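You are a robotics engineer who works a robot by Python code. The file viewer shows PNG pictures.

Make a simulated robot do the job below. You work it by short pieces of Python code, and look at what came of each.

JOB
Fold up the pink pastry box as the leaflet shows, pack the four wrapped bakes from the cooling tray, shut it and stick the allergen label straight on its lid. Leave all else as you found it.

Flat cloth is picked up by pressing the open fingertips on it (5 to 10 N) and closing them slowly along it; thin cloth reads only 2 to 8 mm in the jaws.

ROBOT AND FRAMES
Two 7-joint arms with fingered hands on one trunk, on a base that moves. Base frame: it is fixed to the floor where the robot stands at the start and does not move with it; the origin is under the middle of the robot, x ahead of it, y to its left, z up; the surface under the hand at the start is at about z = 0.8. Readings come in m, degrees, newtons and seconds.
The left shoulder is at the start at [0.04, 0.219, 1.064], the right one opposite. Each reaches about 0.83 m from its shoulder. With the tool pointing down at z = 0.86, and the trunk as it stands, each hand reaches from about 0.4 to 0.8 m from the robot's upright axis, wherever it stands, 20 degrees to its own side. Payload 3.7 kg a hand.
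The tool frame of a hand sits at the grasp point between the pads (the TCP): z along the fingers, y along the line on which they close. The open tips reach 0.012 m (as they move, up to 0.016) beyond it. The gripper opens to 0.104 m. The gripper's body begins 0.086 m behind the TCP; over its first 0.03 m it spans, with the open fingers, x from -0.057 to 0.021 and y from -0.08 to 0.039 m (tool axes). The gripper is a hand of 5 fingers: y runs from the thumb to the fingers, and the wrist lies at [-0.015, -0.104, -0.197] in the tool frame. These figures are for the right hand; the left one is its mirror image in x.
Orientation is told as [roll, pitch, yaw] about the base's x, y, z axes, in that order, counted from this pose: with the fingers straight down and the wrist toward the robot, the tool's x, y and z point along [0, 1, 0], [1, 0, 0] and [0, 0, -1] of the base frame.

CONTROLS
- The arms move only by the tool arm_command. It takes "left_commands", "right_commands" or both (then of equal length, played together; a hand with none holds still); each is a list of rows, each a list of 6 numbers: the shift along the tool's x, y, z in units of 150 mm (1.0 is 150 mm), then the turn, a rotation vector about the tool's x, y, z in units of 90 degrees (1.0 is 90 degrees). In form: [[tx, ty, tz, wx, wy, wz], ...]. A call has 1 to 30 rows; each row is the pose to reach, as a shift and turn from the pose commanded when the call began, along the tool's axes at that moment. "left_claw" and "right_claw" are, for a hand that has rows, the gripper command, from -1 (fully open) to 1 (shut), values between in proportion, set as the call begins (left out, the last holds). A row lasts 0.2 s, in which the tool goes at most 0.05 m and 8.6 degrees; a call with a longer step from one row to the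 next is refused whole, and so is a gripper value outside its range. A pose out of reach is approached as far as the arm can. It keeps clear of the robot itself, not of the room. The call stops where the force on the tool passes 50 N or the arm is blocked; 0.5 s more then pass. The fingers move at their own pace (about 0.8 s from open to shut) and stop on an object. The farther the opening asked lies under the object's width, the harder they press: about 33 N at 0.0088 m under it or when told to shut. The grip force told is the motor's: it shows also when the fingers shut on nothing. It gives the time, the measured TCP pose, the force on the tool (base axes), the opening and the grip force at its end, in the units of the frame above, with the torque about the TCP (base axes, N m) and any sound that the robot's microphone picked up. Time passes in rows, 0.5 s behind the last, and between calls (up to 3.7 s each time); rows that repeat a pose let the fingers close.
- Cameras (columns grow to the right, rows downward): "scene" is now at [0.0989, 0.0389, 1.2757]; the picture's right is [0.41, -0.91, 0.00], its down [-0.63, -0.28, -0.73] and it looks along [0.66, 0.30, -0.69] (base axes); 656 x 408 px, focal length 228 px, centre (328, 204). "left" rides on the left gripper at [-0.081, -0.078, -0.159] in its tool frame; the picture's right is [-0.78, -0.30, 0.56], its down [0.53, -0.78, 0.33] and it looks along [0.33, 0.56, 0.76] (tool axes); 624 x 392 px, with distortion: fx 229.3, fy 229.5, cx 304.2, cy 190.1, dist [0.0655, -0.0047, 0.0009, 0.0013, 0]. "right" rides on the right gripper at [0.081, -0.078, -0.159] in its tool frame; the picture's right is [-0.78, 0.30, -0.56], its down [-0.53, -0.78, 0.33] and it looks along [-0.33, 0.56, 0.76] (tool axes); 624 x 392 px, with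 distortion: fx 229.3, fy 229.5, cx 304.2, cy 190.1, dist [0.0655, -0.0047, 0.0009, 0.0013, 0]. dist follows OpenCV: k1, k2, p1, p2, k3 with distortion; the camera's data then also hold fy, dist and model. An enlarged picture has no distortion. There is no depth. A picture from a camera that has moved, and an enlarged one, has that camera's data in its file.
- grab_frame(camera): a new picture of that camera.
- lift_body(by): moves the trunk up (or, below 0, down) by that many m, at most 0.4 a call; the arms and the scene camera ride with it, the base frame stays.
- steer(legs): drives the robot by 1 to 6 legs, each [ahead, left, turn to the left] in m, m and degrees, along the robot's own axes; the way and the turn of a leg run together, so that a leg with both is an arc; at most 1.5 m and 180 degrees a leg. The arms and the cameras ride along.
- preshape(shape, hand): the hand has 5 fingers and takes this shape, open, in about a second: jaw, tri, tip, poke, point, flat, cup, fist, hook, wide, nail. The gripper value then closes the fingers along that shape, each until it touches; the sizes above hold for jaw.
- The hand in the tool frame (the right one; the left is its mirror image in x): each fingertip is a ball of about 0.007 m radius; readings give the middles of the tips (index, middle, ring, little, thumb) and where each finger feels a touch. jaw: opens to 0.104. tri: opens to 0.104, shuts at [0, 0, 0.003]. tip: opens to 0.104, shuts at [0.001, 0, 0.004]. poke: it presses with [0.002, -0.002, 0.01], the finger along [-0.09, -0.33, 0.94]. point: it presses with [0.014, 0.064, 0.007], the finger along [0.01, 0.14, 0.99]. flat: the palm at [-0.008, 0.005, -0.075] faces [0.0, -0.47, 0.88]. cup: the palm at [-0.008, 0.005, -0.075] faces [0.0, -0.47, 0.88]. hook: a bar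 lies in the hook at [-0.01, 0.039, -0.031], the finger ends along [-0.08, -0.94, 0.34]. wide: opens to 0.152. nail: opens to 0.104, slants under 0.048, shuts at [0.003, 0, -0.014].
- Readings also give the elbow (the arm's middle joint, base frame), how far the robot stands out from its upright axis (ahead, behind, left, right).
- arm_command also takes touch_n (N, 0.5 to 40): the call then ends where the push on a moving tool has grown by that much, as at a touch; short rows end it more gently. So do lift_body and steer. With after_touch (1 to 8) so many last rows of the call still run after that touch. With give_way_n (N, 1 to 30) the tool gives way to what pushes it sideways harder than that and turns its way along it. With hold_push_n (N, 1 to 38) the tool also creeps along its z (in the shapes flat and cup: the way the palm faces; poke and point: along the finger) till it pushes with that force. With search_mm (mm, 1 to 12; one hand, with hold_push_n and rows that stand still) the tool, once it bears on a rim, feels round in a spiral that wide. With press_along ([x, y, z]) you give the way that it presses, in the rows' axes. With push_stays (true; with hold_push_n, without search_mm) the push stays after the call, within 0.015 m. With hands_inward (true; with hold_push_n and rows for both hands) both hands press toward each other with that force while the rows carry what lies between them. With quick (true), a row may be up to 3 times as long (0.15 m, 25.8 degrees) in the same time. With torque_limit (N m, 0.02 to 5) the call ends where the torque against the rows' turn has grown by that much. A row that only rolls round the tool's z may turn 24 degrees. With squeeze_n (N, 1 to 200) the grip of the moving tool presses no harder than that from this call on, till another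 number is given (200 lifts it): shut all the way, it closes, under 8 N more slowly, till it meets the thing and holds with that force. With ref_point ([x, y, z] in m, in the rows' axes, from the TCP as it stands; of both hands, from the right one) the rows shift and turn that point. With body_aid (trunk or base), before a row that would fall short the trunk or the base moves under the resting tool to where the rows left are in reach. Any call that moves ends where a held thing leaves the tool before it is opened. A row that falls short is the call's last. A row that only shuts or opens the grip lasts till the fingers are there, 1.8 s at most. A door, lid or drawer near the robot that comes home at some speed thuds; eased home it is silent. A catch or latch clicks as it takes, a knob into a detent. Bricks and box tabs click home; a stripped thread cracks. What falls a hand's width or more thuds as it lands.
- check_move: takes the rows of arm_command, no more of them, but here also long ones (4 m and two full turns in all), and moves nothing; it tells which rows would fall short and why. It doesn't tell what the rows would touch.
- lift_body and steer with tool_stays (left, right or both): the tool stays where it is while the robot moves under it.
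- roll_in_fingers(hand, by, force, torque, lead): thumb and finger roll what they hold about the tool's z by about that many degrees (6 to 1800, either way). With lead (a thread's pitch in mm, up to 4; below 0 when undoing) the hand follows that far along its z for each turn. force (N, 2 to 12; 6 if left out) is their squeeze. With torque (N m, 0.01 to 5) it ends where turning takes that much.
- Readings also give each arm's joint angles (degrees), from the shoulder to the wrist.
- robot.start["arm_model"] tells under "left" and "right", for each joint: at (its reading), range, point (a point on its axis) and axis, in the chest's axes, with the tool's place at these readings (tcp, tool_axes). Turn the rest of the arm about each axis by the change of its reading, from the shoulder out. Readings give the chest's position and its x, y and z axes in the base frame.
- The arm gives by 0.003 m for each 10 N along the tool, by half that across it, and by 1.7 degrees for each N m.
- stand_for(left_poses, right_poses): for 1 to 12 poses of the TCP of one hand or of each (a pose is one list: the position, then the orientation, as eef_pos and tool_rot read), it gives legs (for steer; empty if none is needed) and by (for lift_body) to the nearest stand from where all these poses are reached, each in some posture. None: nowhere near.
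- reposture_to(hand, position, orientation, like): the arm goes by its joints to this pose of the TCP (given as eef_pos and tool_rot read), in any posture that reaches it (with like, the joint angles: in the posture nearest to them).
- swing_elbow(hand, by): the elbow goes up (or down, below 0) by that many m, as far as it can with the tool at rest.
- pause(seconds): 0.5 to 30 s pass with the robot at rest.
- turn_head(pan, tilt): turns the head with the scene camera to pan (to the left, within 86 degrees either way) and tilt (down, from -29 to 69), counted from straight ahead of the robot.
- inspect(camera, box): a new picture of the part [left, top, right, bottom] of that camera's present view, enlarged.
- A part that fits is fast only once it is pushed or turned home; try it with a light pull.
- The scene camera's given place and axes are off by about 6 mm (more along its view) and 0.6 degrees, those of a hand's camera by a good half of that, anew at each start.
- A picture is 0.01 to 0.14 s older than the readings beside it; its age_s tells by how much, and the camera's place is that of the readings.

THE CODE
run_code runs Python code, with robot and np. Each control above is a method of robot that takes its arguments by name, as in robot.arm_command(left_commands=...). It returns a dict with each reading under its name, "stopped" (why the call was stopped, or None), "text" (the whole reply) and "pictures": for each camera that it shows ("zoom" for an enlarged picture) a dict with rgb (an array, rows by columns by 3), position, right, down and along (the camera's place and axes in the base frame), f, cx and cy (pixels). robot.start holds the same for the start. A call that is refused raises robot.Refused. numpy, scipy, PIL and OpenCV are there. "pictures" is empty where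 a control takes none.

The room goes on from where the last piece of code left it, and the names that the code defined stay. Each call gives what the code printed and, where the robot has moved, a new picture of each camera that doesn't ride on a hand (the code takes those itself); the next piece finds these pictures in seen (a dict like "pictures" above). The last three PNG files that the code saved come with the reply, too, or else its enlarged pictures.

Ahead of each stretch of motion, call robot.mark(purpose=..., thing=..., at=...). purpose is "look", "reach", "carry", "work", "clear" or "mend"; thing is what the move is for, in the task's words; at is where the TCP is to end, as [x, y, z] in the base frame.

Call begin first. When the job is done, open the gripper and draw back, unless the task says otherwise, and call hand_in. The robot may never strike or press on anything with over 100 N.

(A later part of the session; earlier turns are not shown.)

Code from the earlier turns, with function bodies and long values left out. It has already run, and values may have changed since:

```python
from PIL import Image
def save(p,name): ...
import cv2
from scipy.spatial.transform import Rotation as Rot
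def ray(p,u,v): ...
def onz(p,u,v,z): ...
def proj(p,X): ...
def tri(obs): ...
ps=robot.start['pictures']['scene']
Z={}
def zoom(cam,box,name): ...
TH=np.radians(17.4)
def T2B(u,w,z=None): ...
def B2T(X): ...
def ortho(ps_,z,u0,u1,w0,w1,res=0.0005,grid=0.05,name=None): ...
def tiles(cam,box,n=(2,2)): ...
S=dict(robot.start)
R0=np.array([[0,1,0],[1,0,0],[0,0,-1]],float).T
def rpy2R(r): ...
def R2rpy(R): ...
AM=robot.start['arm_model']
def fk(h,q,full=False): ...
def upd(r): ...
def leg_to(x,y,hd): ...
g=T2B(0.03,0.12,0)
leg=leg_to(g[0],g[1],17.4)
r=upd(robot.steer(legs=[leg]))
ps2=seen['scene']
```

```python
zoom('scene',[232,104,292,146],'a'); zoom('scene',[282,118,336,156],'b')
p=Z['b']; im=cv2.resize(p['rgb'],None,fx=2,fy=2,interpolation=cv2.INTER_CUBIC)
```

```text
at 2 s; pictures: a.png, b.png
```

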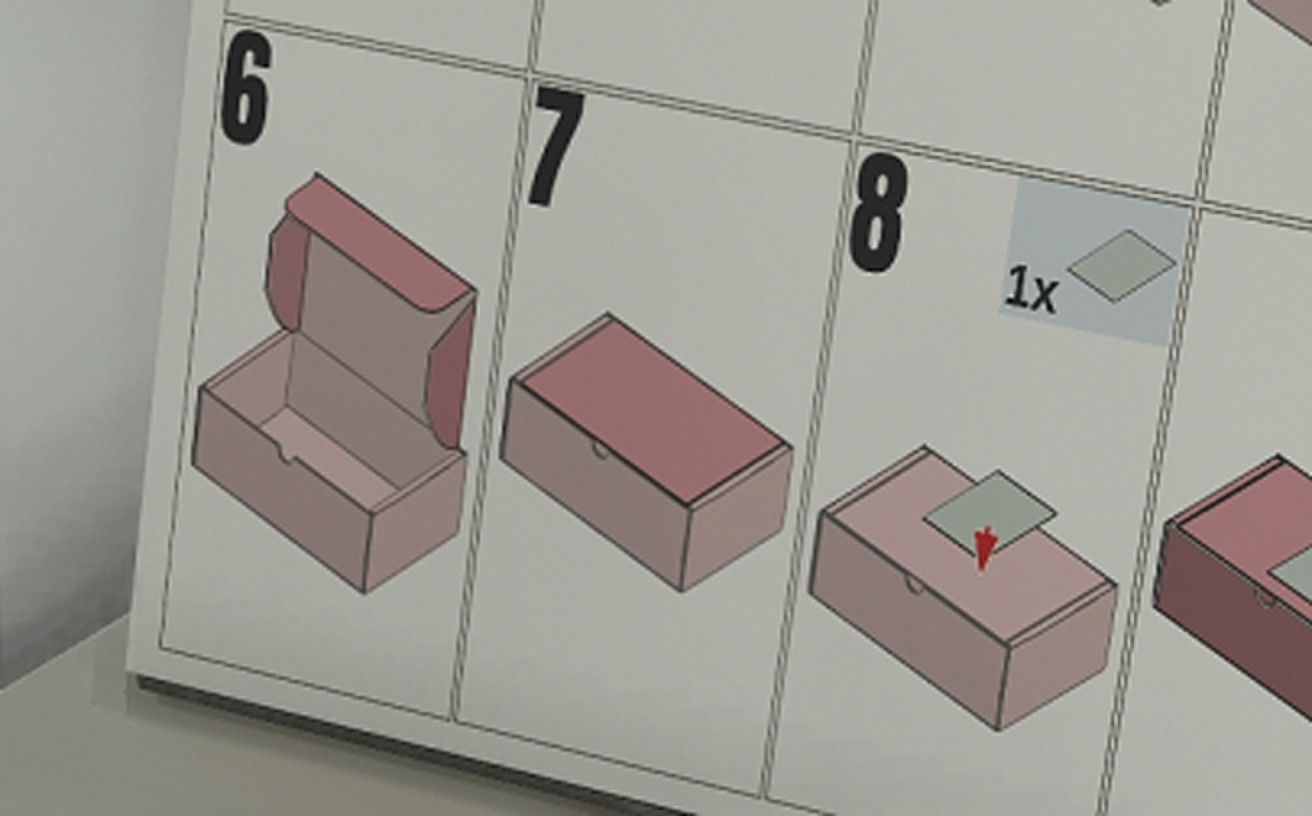

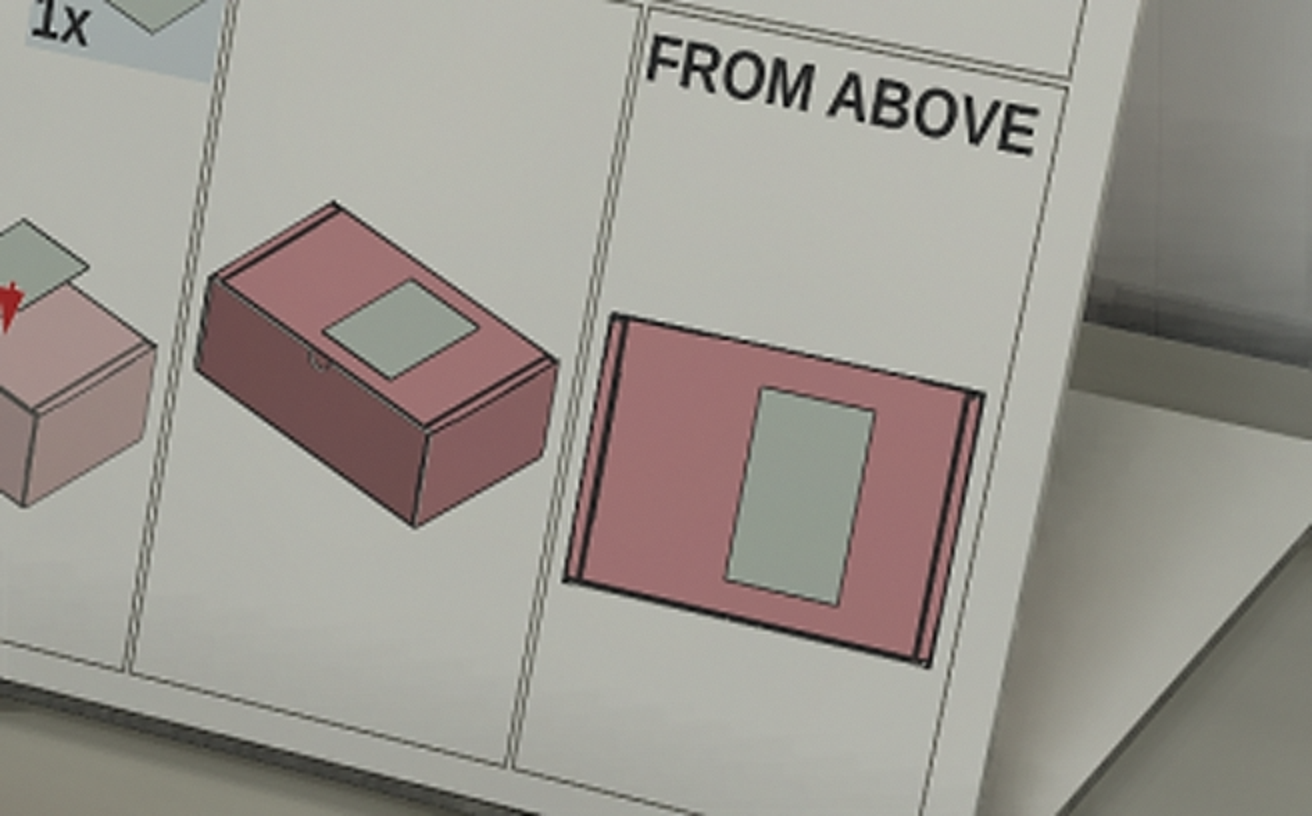

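```python
Hm=cv2.getPerspectiveTransform(np.float32([(612,315),(985,394),(930,667),(564,580)]),np.float32([(0.083,0.128),(0.083,-0.128),(-0.083,-0.128),(-0.083,0.128)]))
lab=cv2.perspectiveTransform(np.float32([[(762,387),(876,411),(837,606),(725,579)]]),Hm)[0]; print(lab,lab.mean(0))
ts2=tiles('scene',[340,150,630,345],(3,3))
pr2=robot.grab_frame(camera='right')['pictures']['right']; pl2=robot.grab_frame(camera='left')['pictures']['left']
save(pr2,'r.png'); save(pl2,'l.png')
o1=ortho([ps2]+ts2,0.803,0.36,1.06,-0.36,0.40,res=0.0006,name='o1.png')
```

```text
[[ 0.0594  0.0179]
 [ 0.0597 -0.0601]
 [-0.0599 -0.0596]
 [-0.0595  0.0183]] [-0.0001 -0.0209]
at 2 s; pictures: r.png, l.png, o1.png
```

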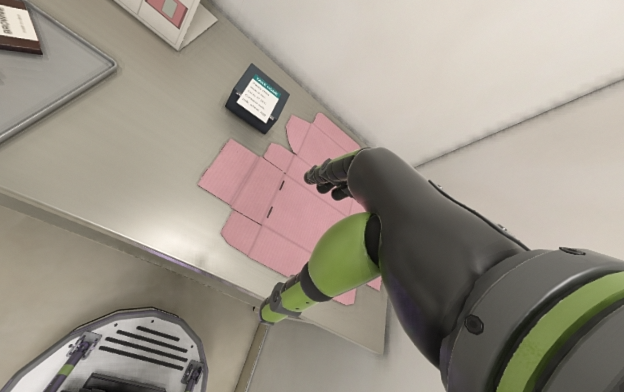

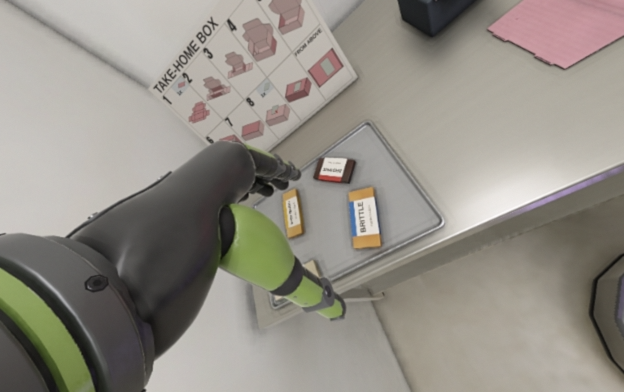

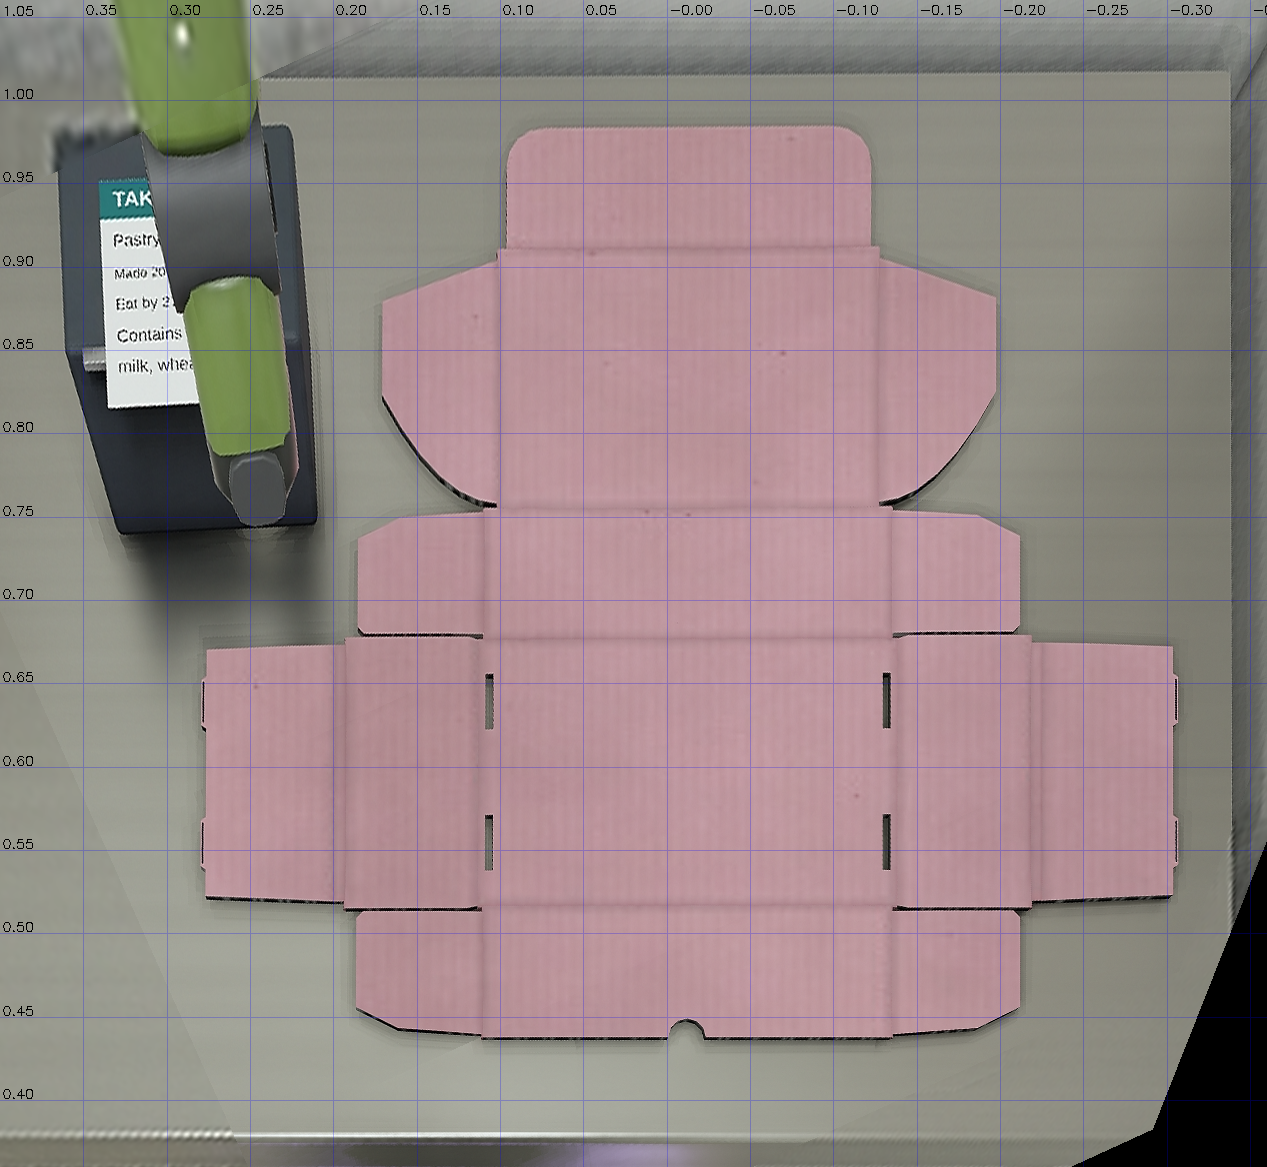

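```python
zoom('scene',[110,70,215,165],'a'); zoom('right',[240,135,400,335],'b'); zoom('scene',[360,100,470,195],'c')
```

```text
at 2 s; pictures: a.png, b.png, c.png
```

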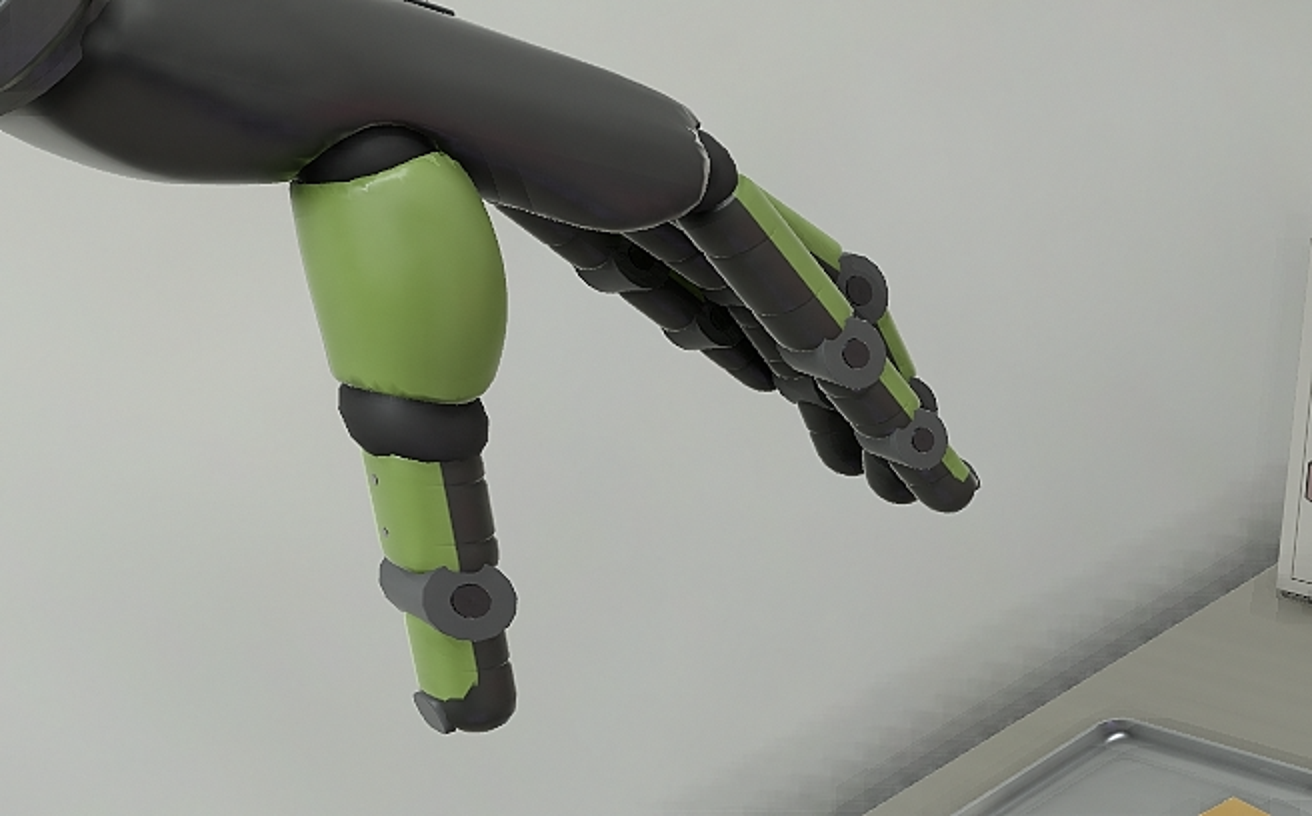

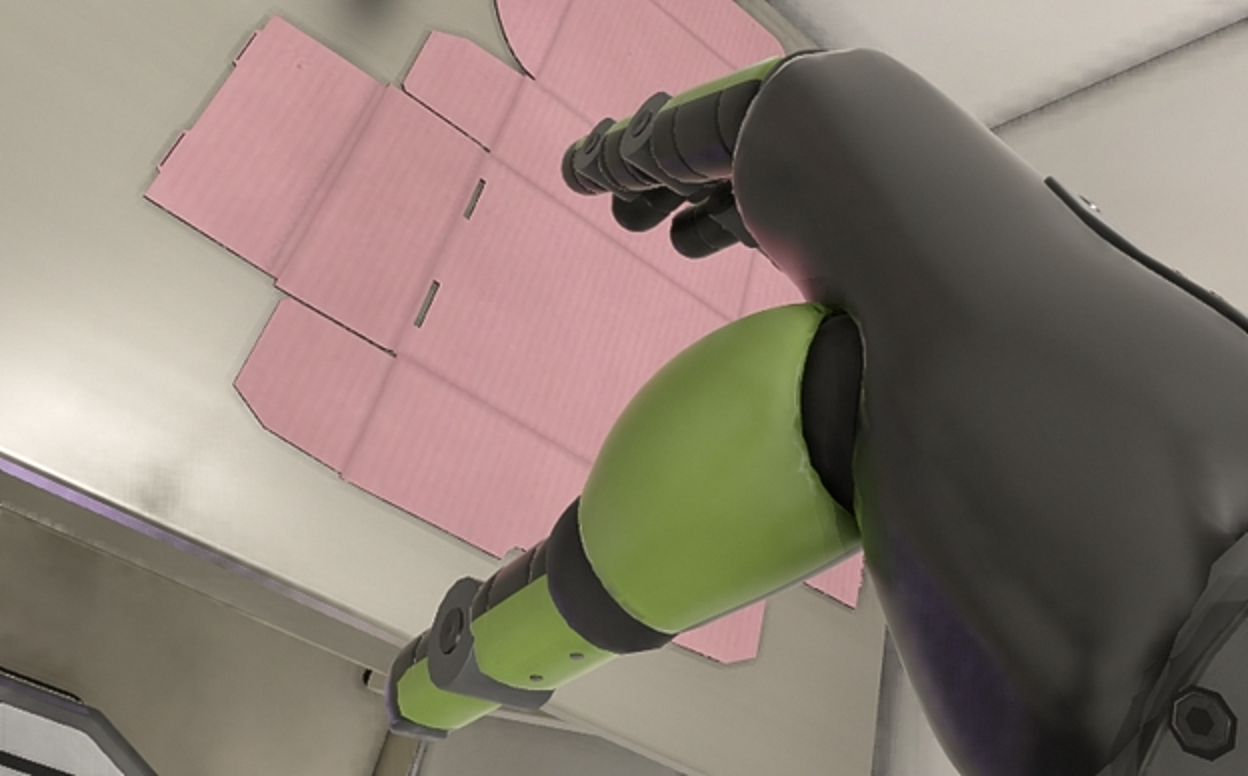

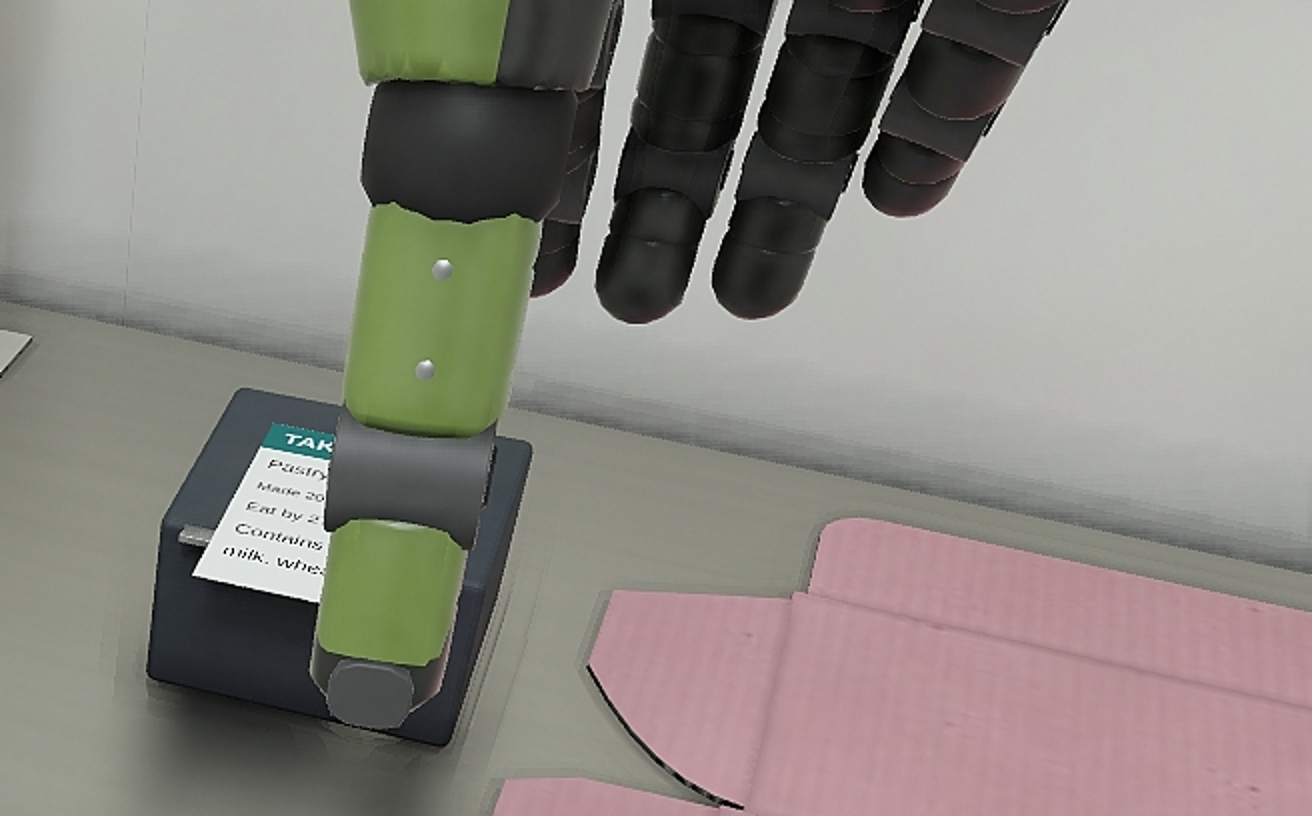

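```python
from scipy.optimize import least_squares
from scipy.spatial.transform import Slerp
RT=Rot.from_euler('z',TH).as_matrix()   # table -> base
def Rt(roll=0,pitch=0,yaw=0): return Rot.from_euler('xyz',[roll,pitch,yaw],degrees=True).as_matrix()@R0   # tool axes in table frame
def pose(h): return RT.T@np.array(S[h+'_eef_pos']), RT.T@rpy2R(S[h+'_tool_rot'])
def chest():
    return RT.T@np.array(S['chest position']), RT.T@np.array(S['chest axes']).T
def ik(h,P,R,q0,ch=None,elbow=None,w0=0.0005):
    cp,cR=ch or chest(); Pc=cR.T@(P-cp); Rc=cR.T@R; rg=np.array(AM[h]['range'])
    def f(q):
        p,r,pts,_=fk(h,q,True)
        e=[(p-Pc)*10,Rot.from_matrix(r@Rc.T).as_rotvec()*2,w0*(q-q0)/10]
        if elbow is not None: e.append(0.02*((cp+cR@pts[3])-elbow))
        return np.concatenate(e)
    s=least_squares(f,np.clip(q0,rg[:,0]+1,rg[:,1]-1),bounds=(rg[:,0],rg[:,1]),x_scale=30)
    p,r,pts,_=fk(h,s.x,True)
    return s.x,np.linalg.norm(p-Pc),np.degrees(Rot.from_matrix(r@Rc.T).magnitude()),cp+cR@pts[3]
def postures(h,P,R,ch=None,n=30,seed=0):
    rg=np.array(AM[h]['range']); rs=np.random.RandomState(seed); out=[]
    for i in range(n):
        q0=rs.uniform(rg[:,0]*0.8,rg[:,1]*0.8)
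        q,e,a,el=ik(h,P,R,q0,ch)
        if e<0.002 and a<1: out.append((np.round(el,2),np.round(q),round(float(np.min(np.minimum(q-rg[:,0],rg[:,1]-q))))))
    out.sort(key=lambda o:o[0][2]); return out
print(chest())
for o in postures('right',np.array([0.62,-0.07,0.815]),Rt(0,0,0)): print(o)
print(ik('right',np.array([0.62,-0.07,0.815]),Rt(0,0,0),np.array(S['right_joint angles'])))
print()
for o in postures('left',np.array([0.48,0.06,0.85]),Rt(0,-45,-20)): print(o)
print(ik('left',np.array([0.48,0.06,0.85]),Rt(0,-45,-20),np.array(S['left_joint angles'])))
print(Rt(0,-45,0))
```

```text
(array([0.034 , 0.1196, 1.0637]), array([[ 1.    , -0.005 , -0.0002],
       [ 0.005 ,  1.    ,  0.0026],
       [ 0.0003, -0.0026,  1.    ]]))
(array([ 0.29, -0.13,  0.83]), array([ 39.,   5.,  -8.,  95.,   6., -96.,   9.]), 19)
(array([ 0.29, -0.06,  0.83]), array([ 39.,  -8.,   5.,  95.,  -8., -95.,  -6.]), 15)
(array([ 0.29, -0.14,  0.83]), array([ 39.,   9., -11.,  95.,   9., -95.,  12.]), 20)
(array([ 0.29, -0.02,  0.84]), array([ 40., -16.,  13.,  95., 164.,  94., 166.]), 0)
(array([ 0.29, -0.16,  0.84]), array([ 40.,  12., -15.,  95.,  13., -94.,  16.]), 21)
(array([ 0.29, -0.18,  0.85]), array([ 42.,  16., -20.,  95.,  17., -93.,  21.]), 22)
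(array([ 0.29, -0.2 ,  0.86]), array([ 43.,  20., -24.,  95.,  20., -92.,  24.]), 23)
(array([0.29, 0.02, 0.86]), array([ 42., -23.,  22.,  95., -23., -91., -22.]), 0)
(array([0.29, 0.02, 0.86]), array([ 42., -23.,  22.,  95., -23., -91., -22.]), 0)
(array([0.29, 0.02, 0.86]), array([ 42., -23.,  22.,  95., -23., -91., -22.]), 0)
(array([0.29, 0.02, 0.86]), array([ 42., -23.,  22.,  95., 157.,  91., 158.]), 0)
(array([0.29, 0.02, 0.86]), array([ 42., -23.,  22.,  95., -23., -91., -22.]), 0)
(array([0.29, 0.02, 0.86]), array([ 42., -23.,  22.,  95., -23., -91., -22.]), 0)
(array([ 0.3 , -0.23,  0.88]), array([ 47.,  26., -33.,  95.,  27., -89.,  32.]), 26)
(array([ 0.3 , -0.25,  0.89]), array([  50.,   30.,  -39.,   95., -149.,   87., -144.]), 15)
(array([ 0.31, -0.27,  0.93]), array([ 57.,  36., -51.,  95.,  38., -81.,  43.]), 34)
(array([ 0.31, -0.29,  0.97]), array([  67.,   41.,  -67.,   95., -135.,   75., -129.]), 29)
(array([ 0.31, -0.29,  0.98]), array([ 68.,  41., -68.,  95.,  46., -74.,  52.]), 41)
(array([ 0.31, -0.3 ,  0.99]), array([ 72.,  42., -73.,  95.,  47., -72.,  54.]), 43)
(array([ 0.32, -0.3 ,  1.03]), array([  81.,   43.,  -87.,   95., -128.,   66., -121.]), 36)
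(array([ 0.32, -0.3 ,  1.07]), array([  93.,   42., -104.,   95., -123.,   58., -114.]), 41)
(array([ 0.33, -0.26,  1.16]), array([-66., 147.,  44.,  95.,  66., -40.,  78.]), 0)
(array([ 114.8939,   31.5586, -137.8866,   94.5606, -112.8624,   38.7022, -100.8963]), np.float64(4.5101715806148044e-07), np.float64(0.0002914175480336577), array([ 0.3339, -0.2552,  1.1676]))

(array([0.07, 0.27, 0.75]), array([ -3., -10., -37., 124., -25., -46.,  10.]), 13)
(array([0.08, 0.28, 0.75]), array([ -2.,  -8., -38., 124., -26., -47.,  13.]), 15)
(array([0.06, 0.25, 0.76]), array([ -6., -14., -35., 124., -23., -44.,   4.]), 9)
(array([0.15, 0.35, 0.76]), array([ 11.,   5., -49., 124., -31., -57.,  35.]), 20)
(array([0.05, 0.23, 0.76]), array([ -8., -17., -33., 124., -20., -43.,  -2.]), 6)
(array([0.04, 0.22, 0.77]), array([-10., -20., -31., 124., 162.,  41., 172.]), 0)
(array([0.04, 0.23, 0.77]), array([ -9., -18., -32., 124., -19., -42.,  -4.]), 5)
(array([0.18, 0.38, 0.77]), array([ 19.,  11., -56., 124., -31., -62.,  46.]), 20)
(array([0.2 , 0.39, 0.78]), array([ 22.,  13., -59., 124., -31., -64.,  49.]), 20)
(array([0.03, 0.2 , 0.78]), array([-12., -23., -30., 124., -15., -40., -13.]), 0)
(array([0.2 , 0.39, 0.78]), array([ 21.,  12., -58., 124., -31., -64.,  48.]), 20)
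(array([0.03, 0.2 , 0.78]), array([-12., -23., -30., 124., -15., -40., -13.]), 0)
(array([0.03, 0.2 , 0.78]), array([-12., -23., -30., 124., -15., -40., -13.]), 0)
(array([0.03, 0.21, 0.78]), array([-12., -22., -30., 124., 164.,  41., 168.]), 0)
(array([0.03, 0.2 , 0.78]), array([-12., -23., -30., 124., -15., -40., -13.]), 0)
(array([0.03, 0.2 , 0.78]), array([-12., -23., -30., 124., -15., -40., -13.]), 0)
(array([0.03, 0.2 , 0.78]), array([-12., -23., -30., 124., -15., -40., -13.]), 0)
(array([0.21, 0.4 , 0.78]), array([ 24.,  14., -61., 124., -31., -65.,  52.]), 20)
(array([0.24, 0.42, 0.81]), array([  32.,   18.,  -69.,  124.,  150.,   70., -120.]), 14)
(array([0.25, 0.42, 0.81]), array([ 33.,  18., -69., 124., -30., -71.,  61.]), 20)
(array([0.26, 0.43, 0.83]), array([  37.,   20.,  -74.,  124.,  150.,   73., -115.]), 14)
(array([0.31, 0.44, 0.88]), array([  52.,   22.,  -87.,  124.,  154.,   80., -101.]), 10)
(array([0.32, 0.44, 0.89]), array([ 56.,  22., -91., 124., -25., -82.,  82.]), 20)
(array([ 26.0592,  15.235 , -63.0078, 124.4601, -31.1581, -66.6968,  53.8402]), np.float64(1.0460269378428937e-06), np.float64(0.00068220071680875), array([0.2175, 0.4031, 0.7891]))
[[ 0.      0.7071  0.7071]
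 [ 1.      0.      0.    ]
 [ 0.      0.7071 -0.7071]]
at 2 s; pictures: none, as the robot has not moved
```

```python
def cur(h):
    P,R=pose(h); F=RT.T@np.array(S[h+'_contact_force'])
    if np.linalg.norm(F)>2.5:
        f=R.T@F; P=P-R@(f*np.array([0.00015,0.00015,0.0003]))
    return P,R
def interp(start,wps,step,rstep,n=None):
    ps_=[start]+[(np.array(p,float),r) for p,r in wps]; c=[0]
    for a,b in zip(ps_[:-1],ps_[1:]):
        c.append(c[-1]+max(np.linalg.norm(b[0]-a[0])/step,np.degrees(Rot.from_matrix(b[1]@a[1].T).magnitude())/rstep,1e-6))
    need=max(1,int(np.ceil(c[-1]-1e-6)))
    if n is None: return need
    sl=Slerp(c,Rot.from_matrix([p[1] for p in ps_])); PP=np.array([p[0] for p in ps_])
    return [(np.array([np.interp(s,c,PP[:,k]) for k in range(3)]),sl(min(s,c[-1])).as_matrix()) for s in np.linspace(0,c[-1],n+1)[1:]]
def rows(start,poses):
    P0,R0_=start
    return [[float(v) for v in np.concatenate([R0_.T@(p-P0)/0.15,Rot.from_matrix(R0_.T@r).as_rotvec()/(np.pi/2)])] for p,r in poses]
def claw(g,full=0.104): return float(np.clip(1-2*g/full,-1,1))
def tips(h):
    P,R=pose(h); return P+np.array(S[h+'_fingertips'])@R.T
def show(hs=('left','right')):
    for h in hs:
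        P,R=pose(h)
        print(h,'P',P,'rpy',np.round(R2rpy(R),1),'F',np.round(RT.T@np.array(S[h+'_contact_force']),1),'T',np.round(RT.T@np.array(S[h+'_wrist_torque']),2),'gap',S[h+'_finger_gap'],'ff',S[h+'_finger_force'],'el',np.round(RT.T@np.array(S[h+'_elbow']),2),'q',np.round(S[h+'_joint angles']).astype(int))
KNOWN=set(robot.start.keys())
def extra(r):
    ex={k:v for k,v in r.items() if k not in KNOWN}
    if r.get('stopped') or ex: print('stopped:',r.get('stopped'),ex)
def go(L=None,R=None,lg=None,rg=None,step=0.04,rstep=7.5,hold=0,check=False,quiet=False,**kw):
    W={h:w for h,w in (('left',L),('right',R)) if w is not None}
    st={h:cur(h) for h in W}
    n=max(interp(st[h],W[h],step,rstep) for h in W)
    a={}
    for h in W:
        ps_=interp(st[h],W[h],step,rstep,n); ps_+=[ps_[-1]]*hold
        a[h+'_commands']=rows(st[h],ps_)
    if check:
        r=robot.check_move(**a); print(n,r['text']); return r
    if lg is not None: a['left_claw']=claw(lg)
    if rg is not None: a['right_claw']=claw(rg)
    r=upd(robot.arm_command(**a,**kw)); extra(r)
    if not quiet: show(W.keys())
    return r
def mark(purpose,thing,P): robot.mark(purpose=purpose,thing=thing,at=[round(float(v),3) for v in RT@np.array(P,float)])
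def snap(cam,name=None):
    p=robot.grab_frame(camera=cam)['pictures'][cam]
    if name: Image.fromarray(p['rgb']).resize((p['rgb'].shape[1]*2,p['rgb'].shape[0]*2),Image.BICUBIC).save(name+'.png')
    return p
Lw=[([0.42,0.30,0.98],Rt(0,-10,-10)),([0.44,0.10,0.88],Rt(0,-20,-20))]
Rw=[([0.52,0.0,1.02],Rt(0,0,8)),([0.615,-0.075,0.88],Rt(0,0,15))]
go(Lw,Rw,check=True)
mark('look','pink pastry box',pose('right')[0])
upd(robot.turn_head(pan=-8,tilt=45))
mark('reach','pink pastry box',Lw[-1][0])
upd(robot.preshape(shape='nail',hand='left'))
r=go(Lw,Rw,lg=0.044,rg=0.04); print(S['left_fingertips'],S['right_fingertips'])
pl3=snap('left','l'); pr3=snap('right','r')
```

```text
15 every row is in reach
left fingertips at the last pose, as now bent (base frame): [[0.446, 0.217, 0.897], [0.448, 0.234, 0.896], [0.448, 0.251, 0.901], [0.44, 0.267, 0.917], [0.336, 0.228, 0.858]]
right fingertips at the last pose, as now bent (base frame): [[0.656, 0.148, 0.877], [0.666, 0.134, 0.876], [0.675, 0.12, 0.88], [0.681, 0.106, 0.899], [0.56, 0.08, 0.878]]
stopped: stopped in row 13 (right hand): the arm was blocked (forearm on something outside); the commanded pose is now the measured one {"left joints allow a turn about the tool's z of": [250.0, -80.0], "right joints allow a turn about the tool's z of": [150.0, -30.0], 'the right forearm leant on something, up to 48 N': '', 'hardest press of base, trunk or arm so far': '46 N', 'stops so far': 1, 'stopped in row 13 (right hand)': 'the arm was blocked (forearm on something outside); the commanded pose is now the measured one'}
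left P [0.432  0.2215 0.9386] rpy [ -0.2 -13.9 -13.9] F [0.4 0.6 0.5] T [-0.01 -0.02  0.03] gap 0.0438 ff 0.0 el [0.31 0.54 1.01] q [ 76  43 -64 143  46 -98  72]
right P [ 0.5608 -0.027   0.9612] rpy [-0.8  0.6 11.4] F [-1.  -0.6  0.7] T [-0.    0.02  0.01] gap 0.0394 ff 0.1 el [ 0.28 -0.29  1.22] q [ 129   40 -124  106  -94   53 -123]
[[-0.001, 0.0294, -0.0144], [0.0083, -0.0042, -0.0471], [0.0245, -0.0064, -0.0547], [0.0367, -0.0076, -0.0619], [-0.001, -0.0303, -0.0151]] [[0.0054, 0.0274, 0.004], [-0.0115, 0.0264, 0.004], [-0.0274, 0.028, 0.0], [-0.0426, 0.03, -0.0117], [0.0, -0.0279, 0.0031]]
at 9 s; hardest press of base, trunk or arm so far: 46 N; pictures: scene, l.png, r.png
```

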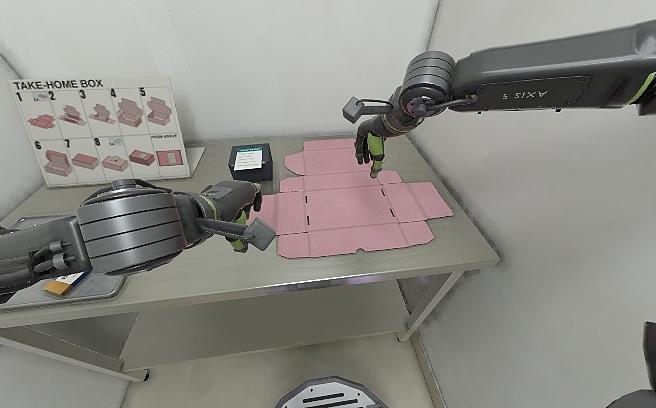

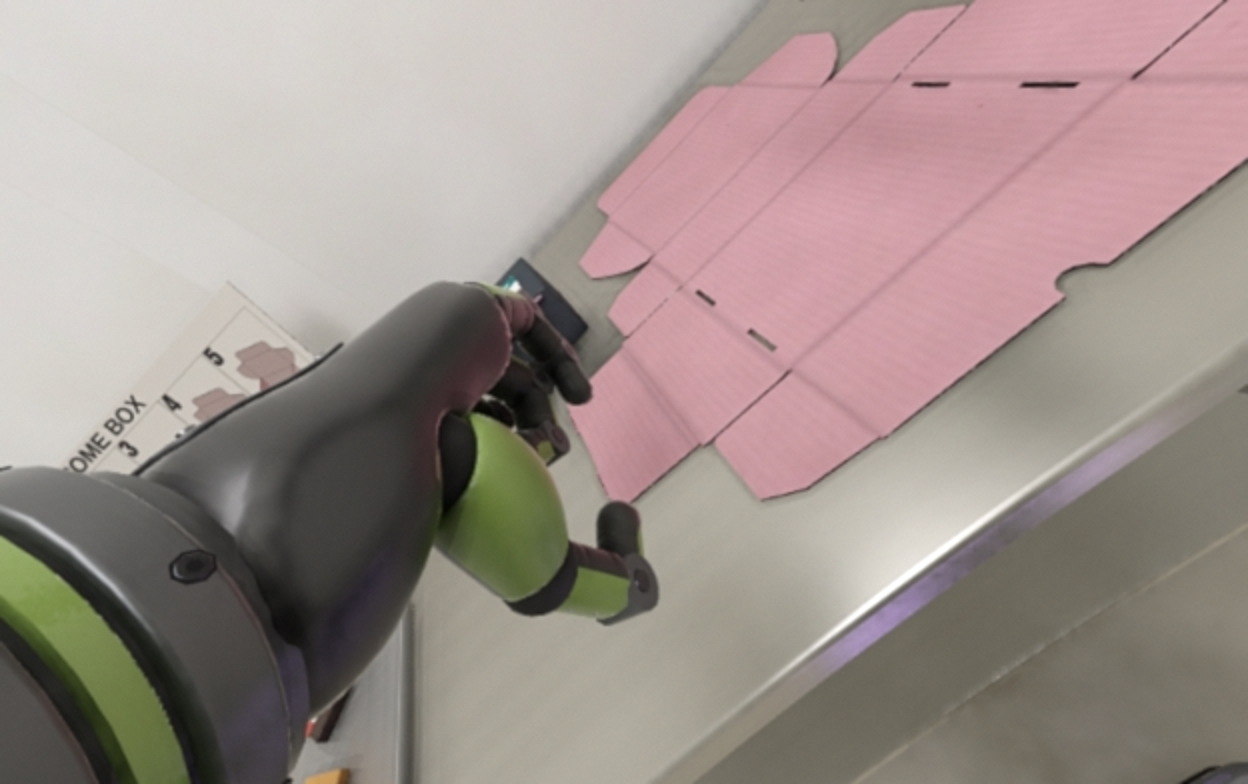

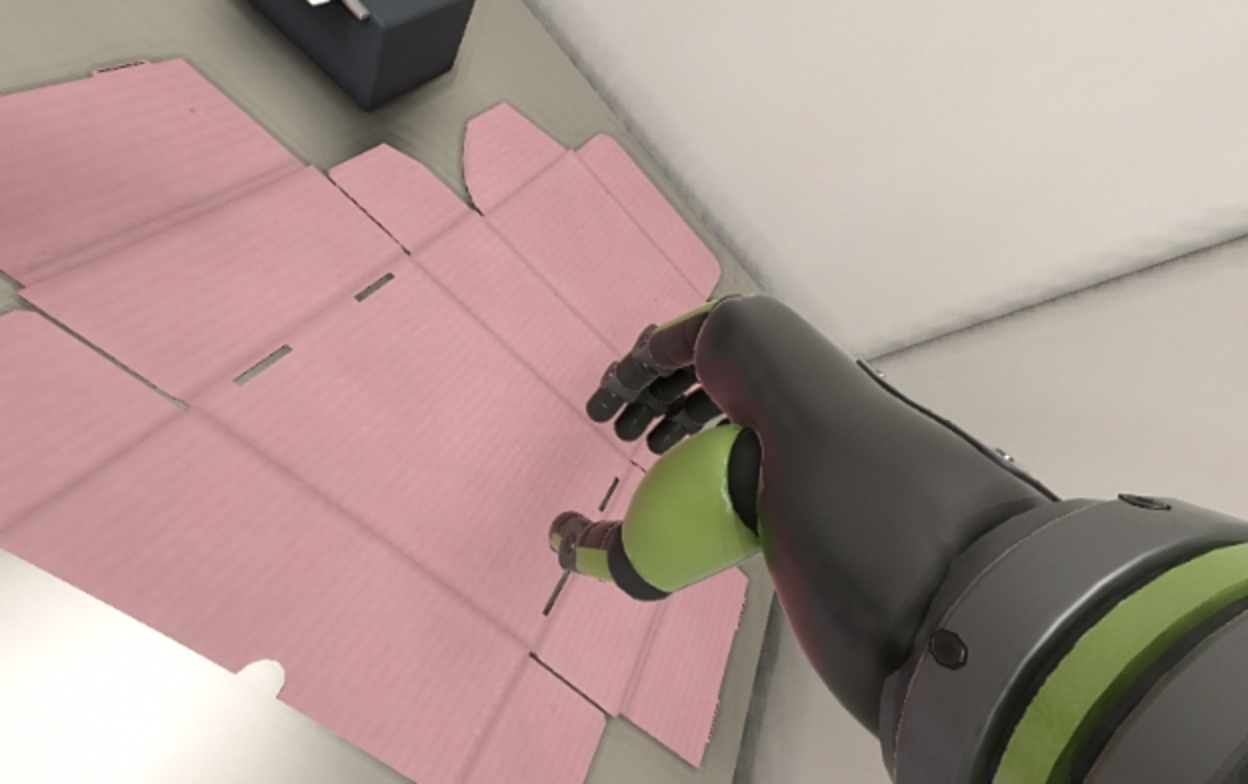

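```python
print(r['text'])
zoom('left',[255,225,365,325],'a'); zoom('left',[235,135,325,235],'b')
def armpts(h):
    cp,cR=chest(); p,r_,pts,ax=fk(h,S[h+'_joint angles'],True); return cp+pts@cR.T
print(armpts('right')); print(RT.T@np.array([*S['robot x, y, heading'][:2],0]))
```

```text
clock: 8.8
left_eef_pos: [0.346, 0.3406, 0.9386]
left_tool_rot: [-0.2, -13.9, 3.5]
left_contact_force: [0.2, 0.7, 0.5]
left_wrist_torque: [0.0, -0.02, 0.03]
left_finger_gap: 0.0438
left_finger_force: 0.0
left_shape: nail
left_fingertips: [[-0.001, 0.0294, -0.0144], [0.0083, -0.0042, -0.0471], [0.0245, -0.0064, -0.0547], [0.0367, -0.0076, -0.0619], [-0.001, -0.0303, -0.0151]]
left_joint angles: [75.7, 42.9, -63.9, 143.1, 45.6, -97.5, 72.4]
left_elbow: [0.1344, 0.6074, 1.0129]
right_eef_pos: [0.5432, 0.1419, 0.9612]
right_tool_rot: [-0.8, 0.6, 28.8]
right_contact_force: [-0.8, -0.9, 0.7]
right_wrist_torque: [-0.01, 0.02, 0.01]
right_finger_gap: 0.0394
right_finger_force: 0.1
right_shape: jaw
right_fingertips: [[0.0054, 0.0274, 0.004], [-0.0115, 0.0264, 0.004], [-0.0274, 0.028, 0.0], [-0.0426, 0.03, -0.0117], [0.0, -0.0279, 0.0031]]
right_joint angles: [129.4, 39.8, -124.2, 106.2, -94.0, 52.7, -123.2]
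right_elbow: [0.3549, -0.1939, 1.2183]
left joints allow a turn about the tool's z of: [250.0, -80.0]
right joints allow a turn about the tool's z of: [150.0, -30.0]
the right forearm leant on something, up to 48 N
trunk travel left (down, up): [-0.302, 0.169]
robot x, y, heading: [-0.0009, 0.1211, 17.5]
stands out: [0.59, 0.398, 0.503, 0.477]
chest position: [-0.0049, 0.1291, 1.064]
chest axes: [[0.9528, 0.3037, -0.0005], [-0.3037, 0.9527, -0.008], [-0.0019, 0.0078, 1.0]]
head pan, tilt: [-8.0, 45.0]
hardest press of base, trunk or arm so far: 46 N
stops so far: 1
stopped in row 13 (right hand): the arm was blocked (forearm on something outside); the commanded pose is now the measured one
[[ 0.0749 -0.0284  1.0654]
 [ 0.0752 -0.0969  1.0658]
 [ 0.132  -0.1573  1.1125]
 [ 0.28   -0.2854  1.2194]
 [ 0.3487 -0.22    1.2063]
 [ 0.4613 -0.0627  1.1593]
 [ 0.4934 -0.0567  1.1151]]
[0.0354 0.1158 0.    ]
at 9 s; hardest press of base, trunk or arm so far: 46 N; pictures: a.png, b.png
```

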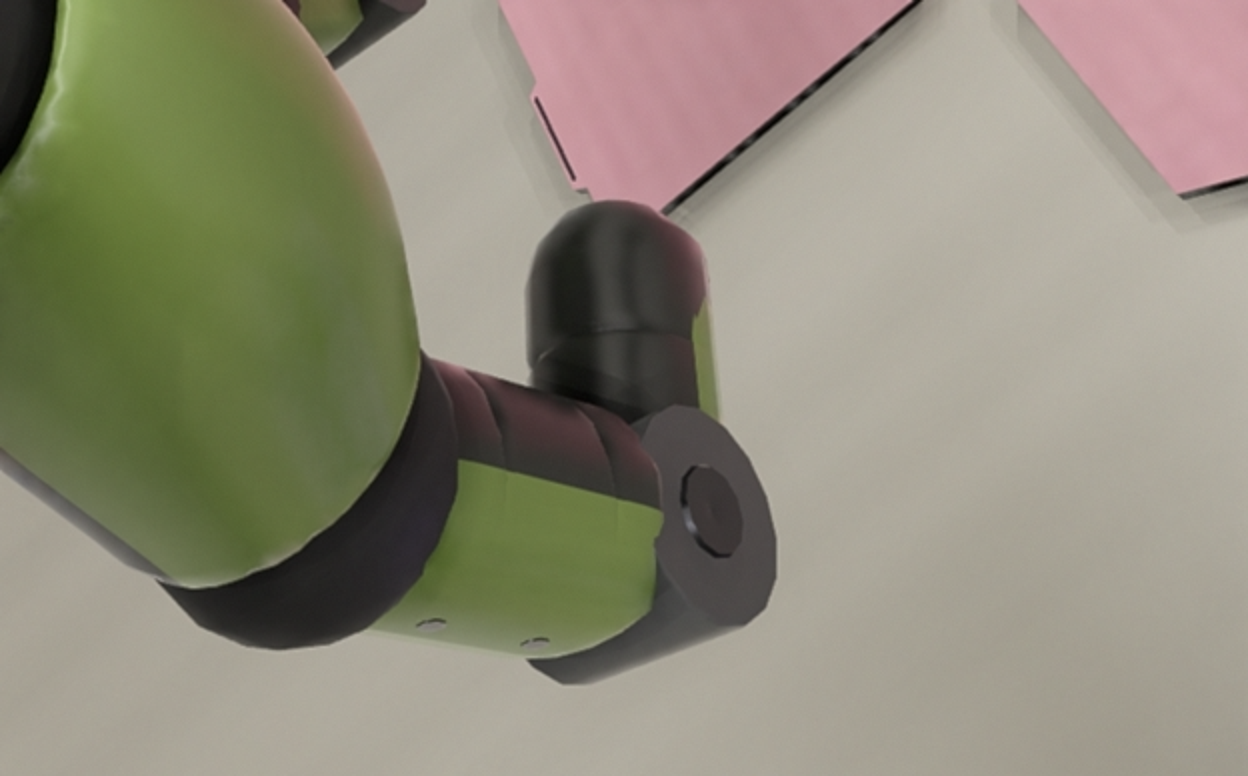

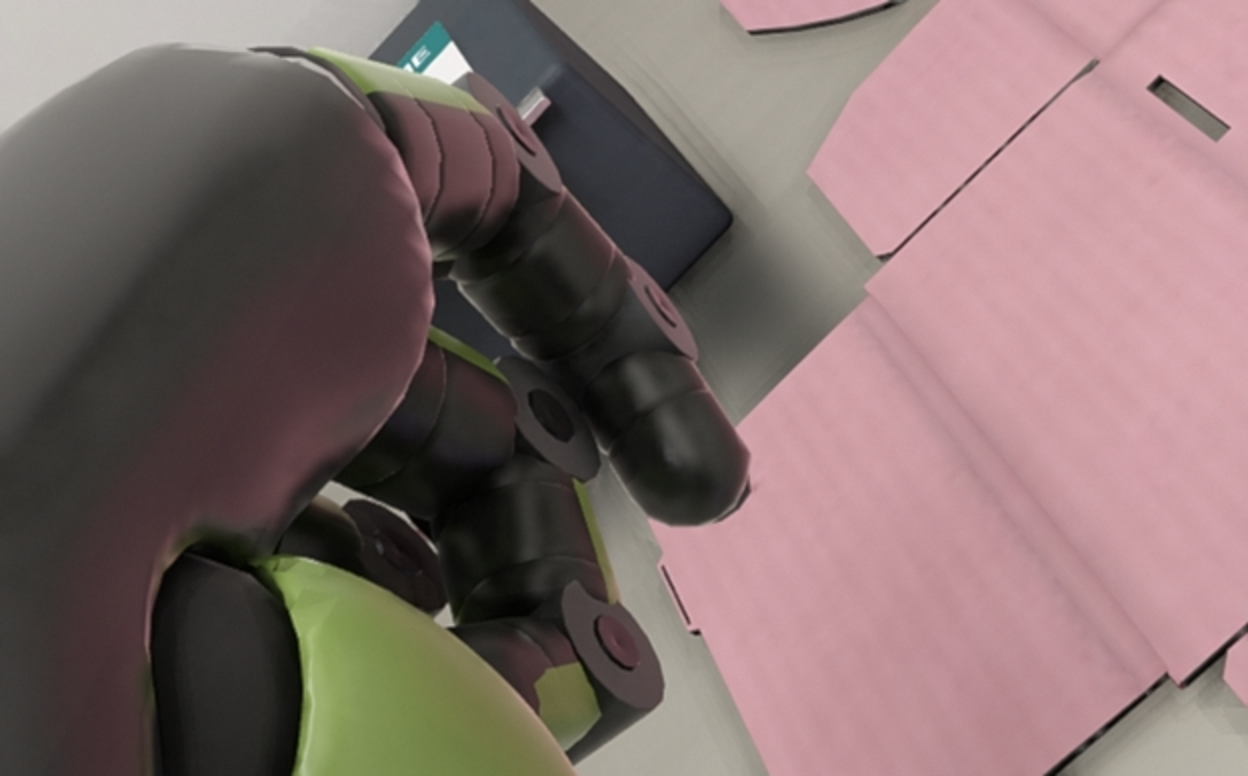

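```python
def on_tool_x(h,p,u,v,x):
    P,R=pose(h); o,d=ray(p,u,v); o=R.T@(RT.T@o-P); d=R.T@(RT.T@d); return o+d*(x-o[0])/d[0]
a=Z['a']; b=Z['b']
print('thumb IP',on_tool_x('left',a,712/2,510/2,-0.0115),'tip',on_tool_x('left',a,617/2,288/2,-0.001))
print('index DIP',on_tool_x('left',b,657/2,303/2,-0.009),'PIP',on_tool_x('left',b,515/2,128/2,-0.010),'tip',on_tool_x('left',b,685/2,460/2,-0.001),'nail',on_tool_x('left',b,742/2,500/2,-0.003))
zoom('scene',[205,180,285,260],'c')
```

```text
thumb IP [-0.0115 -0.0501 -0.0255] tip [-0.001  -0.0259 -0.0099]
index DIP [-0.009   0.0497 -0.0184] PIP [-0.01    0.0641 -0.0385] tip [-0.001   0.0364 -0.009 ] nail [-0.003   0.0318 -0.0027]
at 9 s; hardest press of base, trunk or arm so far: 46 N; pictures: c.png
```

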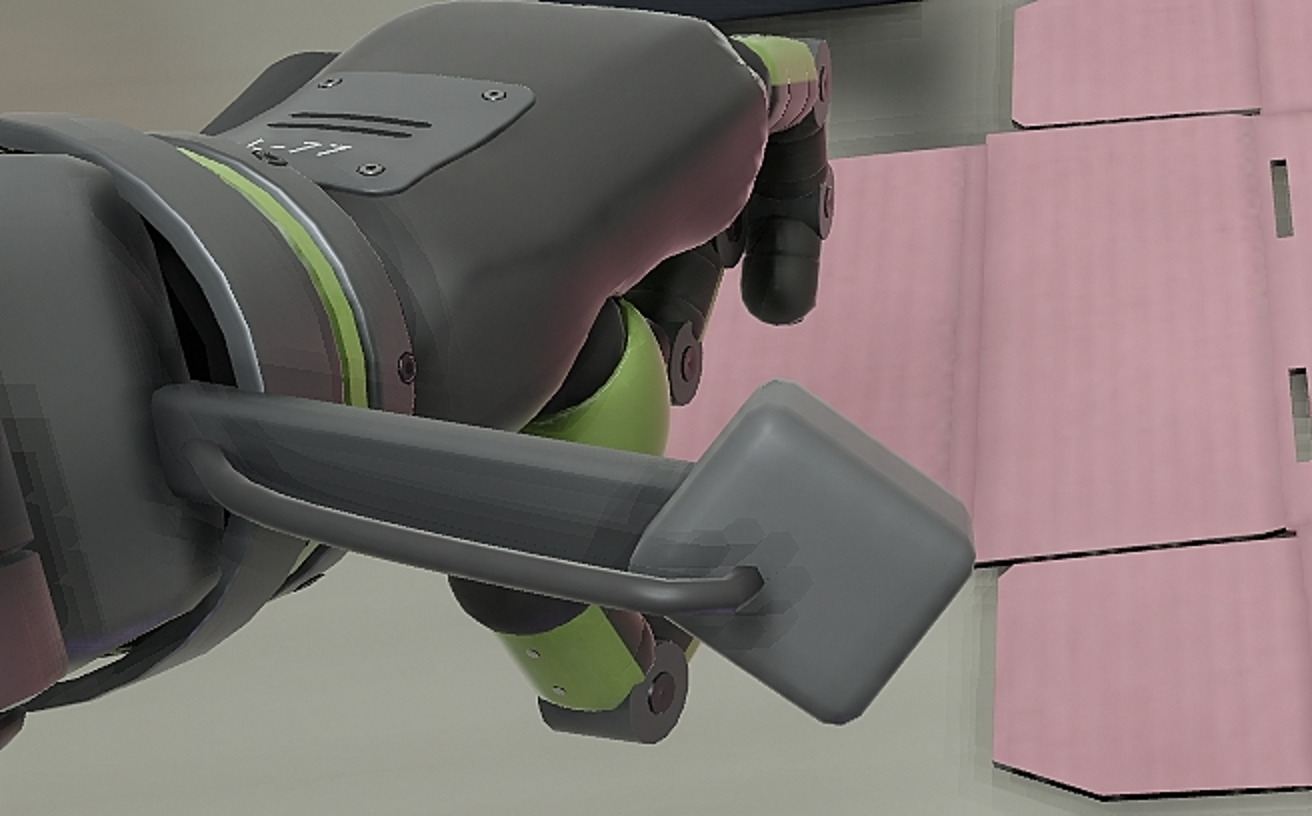

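```python
WALL=-0.361
def worst_elbow(P,R,ch=None):
    cp,cR=ch or chest(); sh=cp+cR@np.array([0.0402,-0.2218,0]); wr=np.array(P)+R@np.array([-0.015,-0.104,-0.197])
    d=np.linalg.norm(wr-sh); a=(0.318**2-0.2934**2+d*d)/(2*d); rad=np.sqrt(max(0.318**2-a*a,0)); n=(wr-sh)/d
    return (sh+a*n)[1]-rad*np.sqrt(1-n[1]**2), wr[1]
_go=go
def go(L=None,R=None,force=False,**kw):
    if R is not None and not force:
        w=np.array([worst_elbow(*p) for p in interp(cur('right'),R,0.04,7.5,12)]).min(0)
        if w[0]<WALL+0.085 or w[1]<WALL+0.085: raise Exception('right arm too near wall %s'%w)
    return _go(L,R,**kw)
mark('mend','right elbow clear of the wall',pose('right')[0]+[0,0.13,0])
r=upd(robot.steer(legs=[[0,0.13,0]])); extra(r); show(); print(S['stands out'],chest()[0])
Lw=[([0.445,0.10,0.835],Rt(0,-12,-20))]
Rw=[([0.615,-0.075,0.85],Rt(0,0,10))]
print(worst_elbow(*Rw[0])); go(Lw,Rw,check=True)
```

```text
stopped: stopped in leg 1: the robot was blocked (right forearm on something outside, right, 1.22 m up); the commanded pose is now the measured one {'the right forearm leant on something, up to 41 N': '', 'hardest press of base, trunk or arm so far': '46 N', 'stops so far': 2, 'stopped in leg 1': 'the robot was blocked (right forearm on something outside, right, 1.22 m up); the commanded pose is now the measured one'}
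left P [0.4324 0.2172 0.9391] rpy [  0.  -13.8 -13.9] F [-0.4 -0.2  0.7] T [ 0.04 -0.02 -0.02] gap 0.0438 ff 0.1 el [0.31 0.55 1.01] q [ 75  44 -64 144  46 -97  72]
right P [ 0.5613 -0.0299  0.9605] rpy [-0.1  0.4 11.3] F [-0.2 -0.4 -0.3] T [ 0.    0.   -0.01] gap 0.0394 ff 0.1 el [ 0.28 -0.28  1.23] q [ 133   37 -129  106  -92   49 -122]
[0.591, 0.397, 0.5, 0.476] [0.0362 0.1173 1.065 ]
(np.float64(-0.3191176528866043), np.float64(-0.10783152677254387))
Traceback (most recent call last):
  File "code16", line 17, in <module>
    print(worst_elbow(*Rw[0])); go(Lw,Rw,check=True)
                                ~~^^^^^^^^^^^^^^^^^^
  File "code16", line 11, in go
    if w[0]<WALL+0.085 or w[1]<WALL+0.085: raise Exception('right arm too near wall %s'%w)
                                           ^^^^^^^^^^^^^^^^^^^^^^^^^^^^^^^^^^^^^^^^^^^^^^^
Exception: right arm too near wall [-0.3197 -0.1078]
at 10 s; hardest press of base, trunk or arm so far: 46 N; pictures: scene
```

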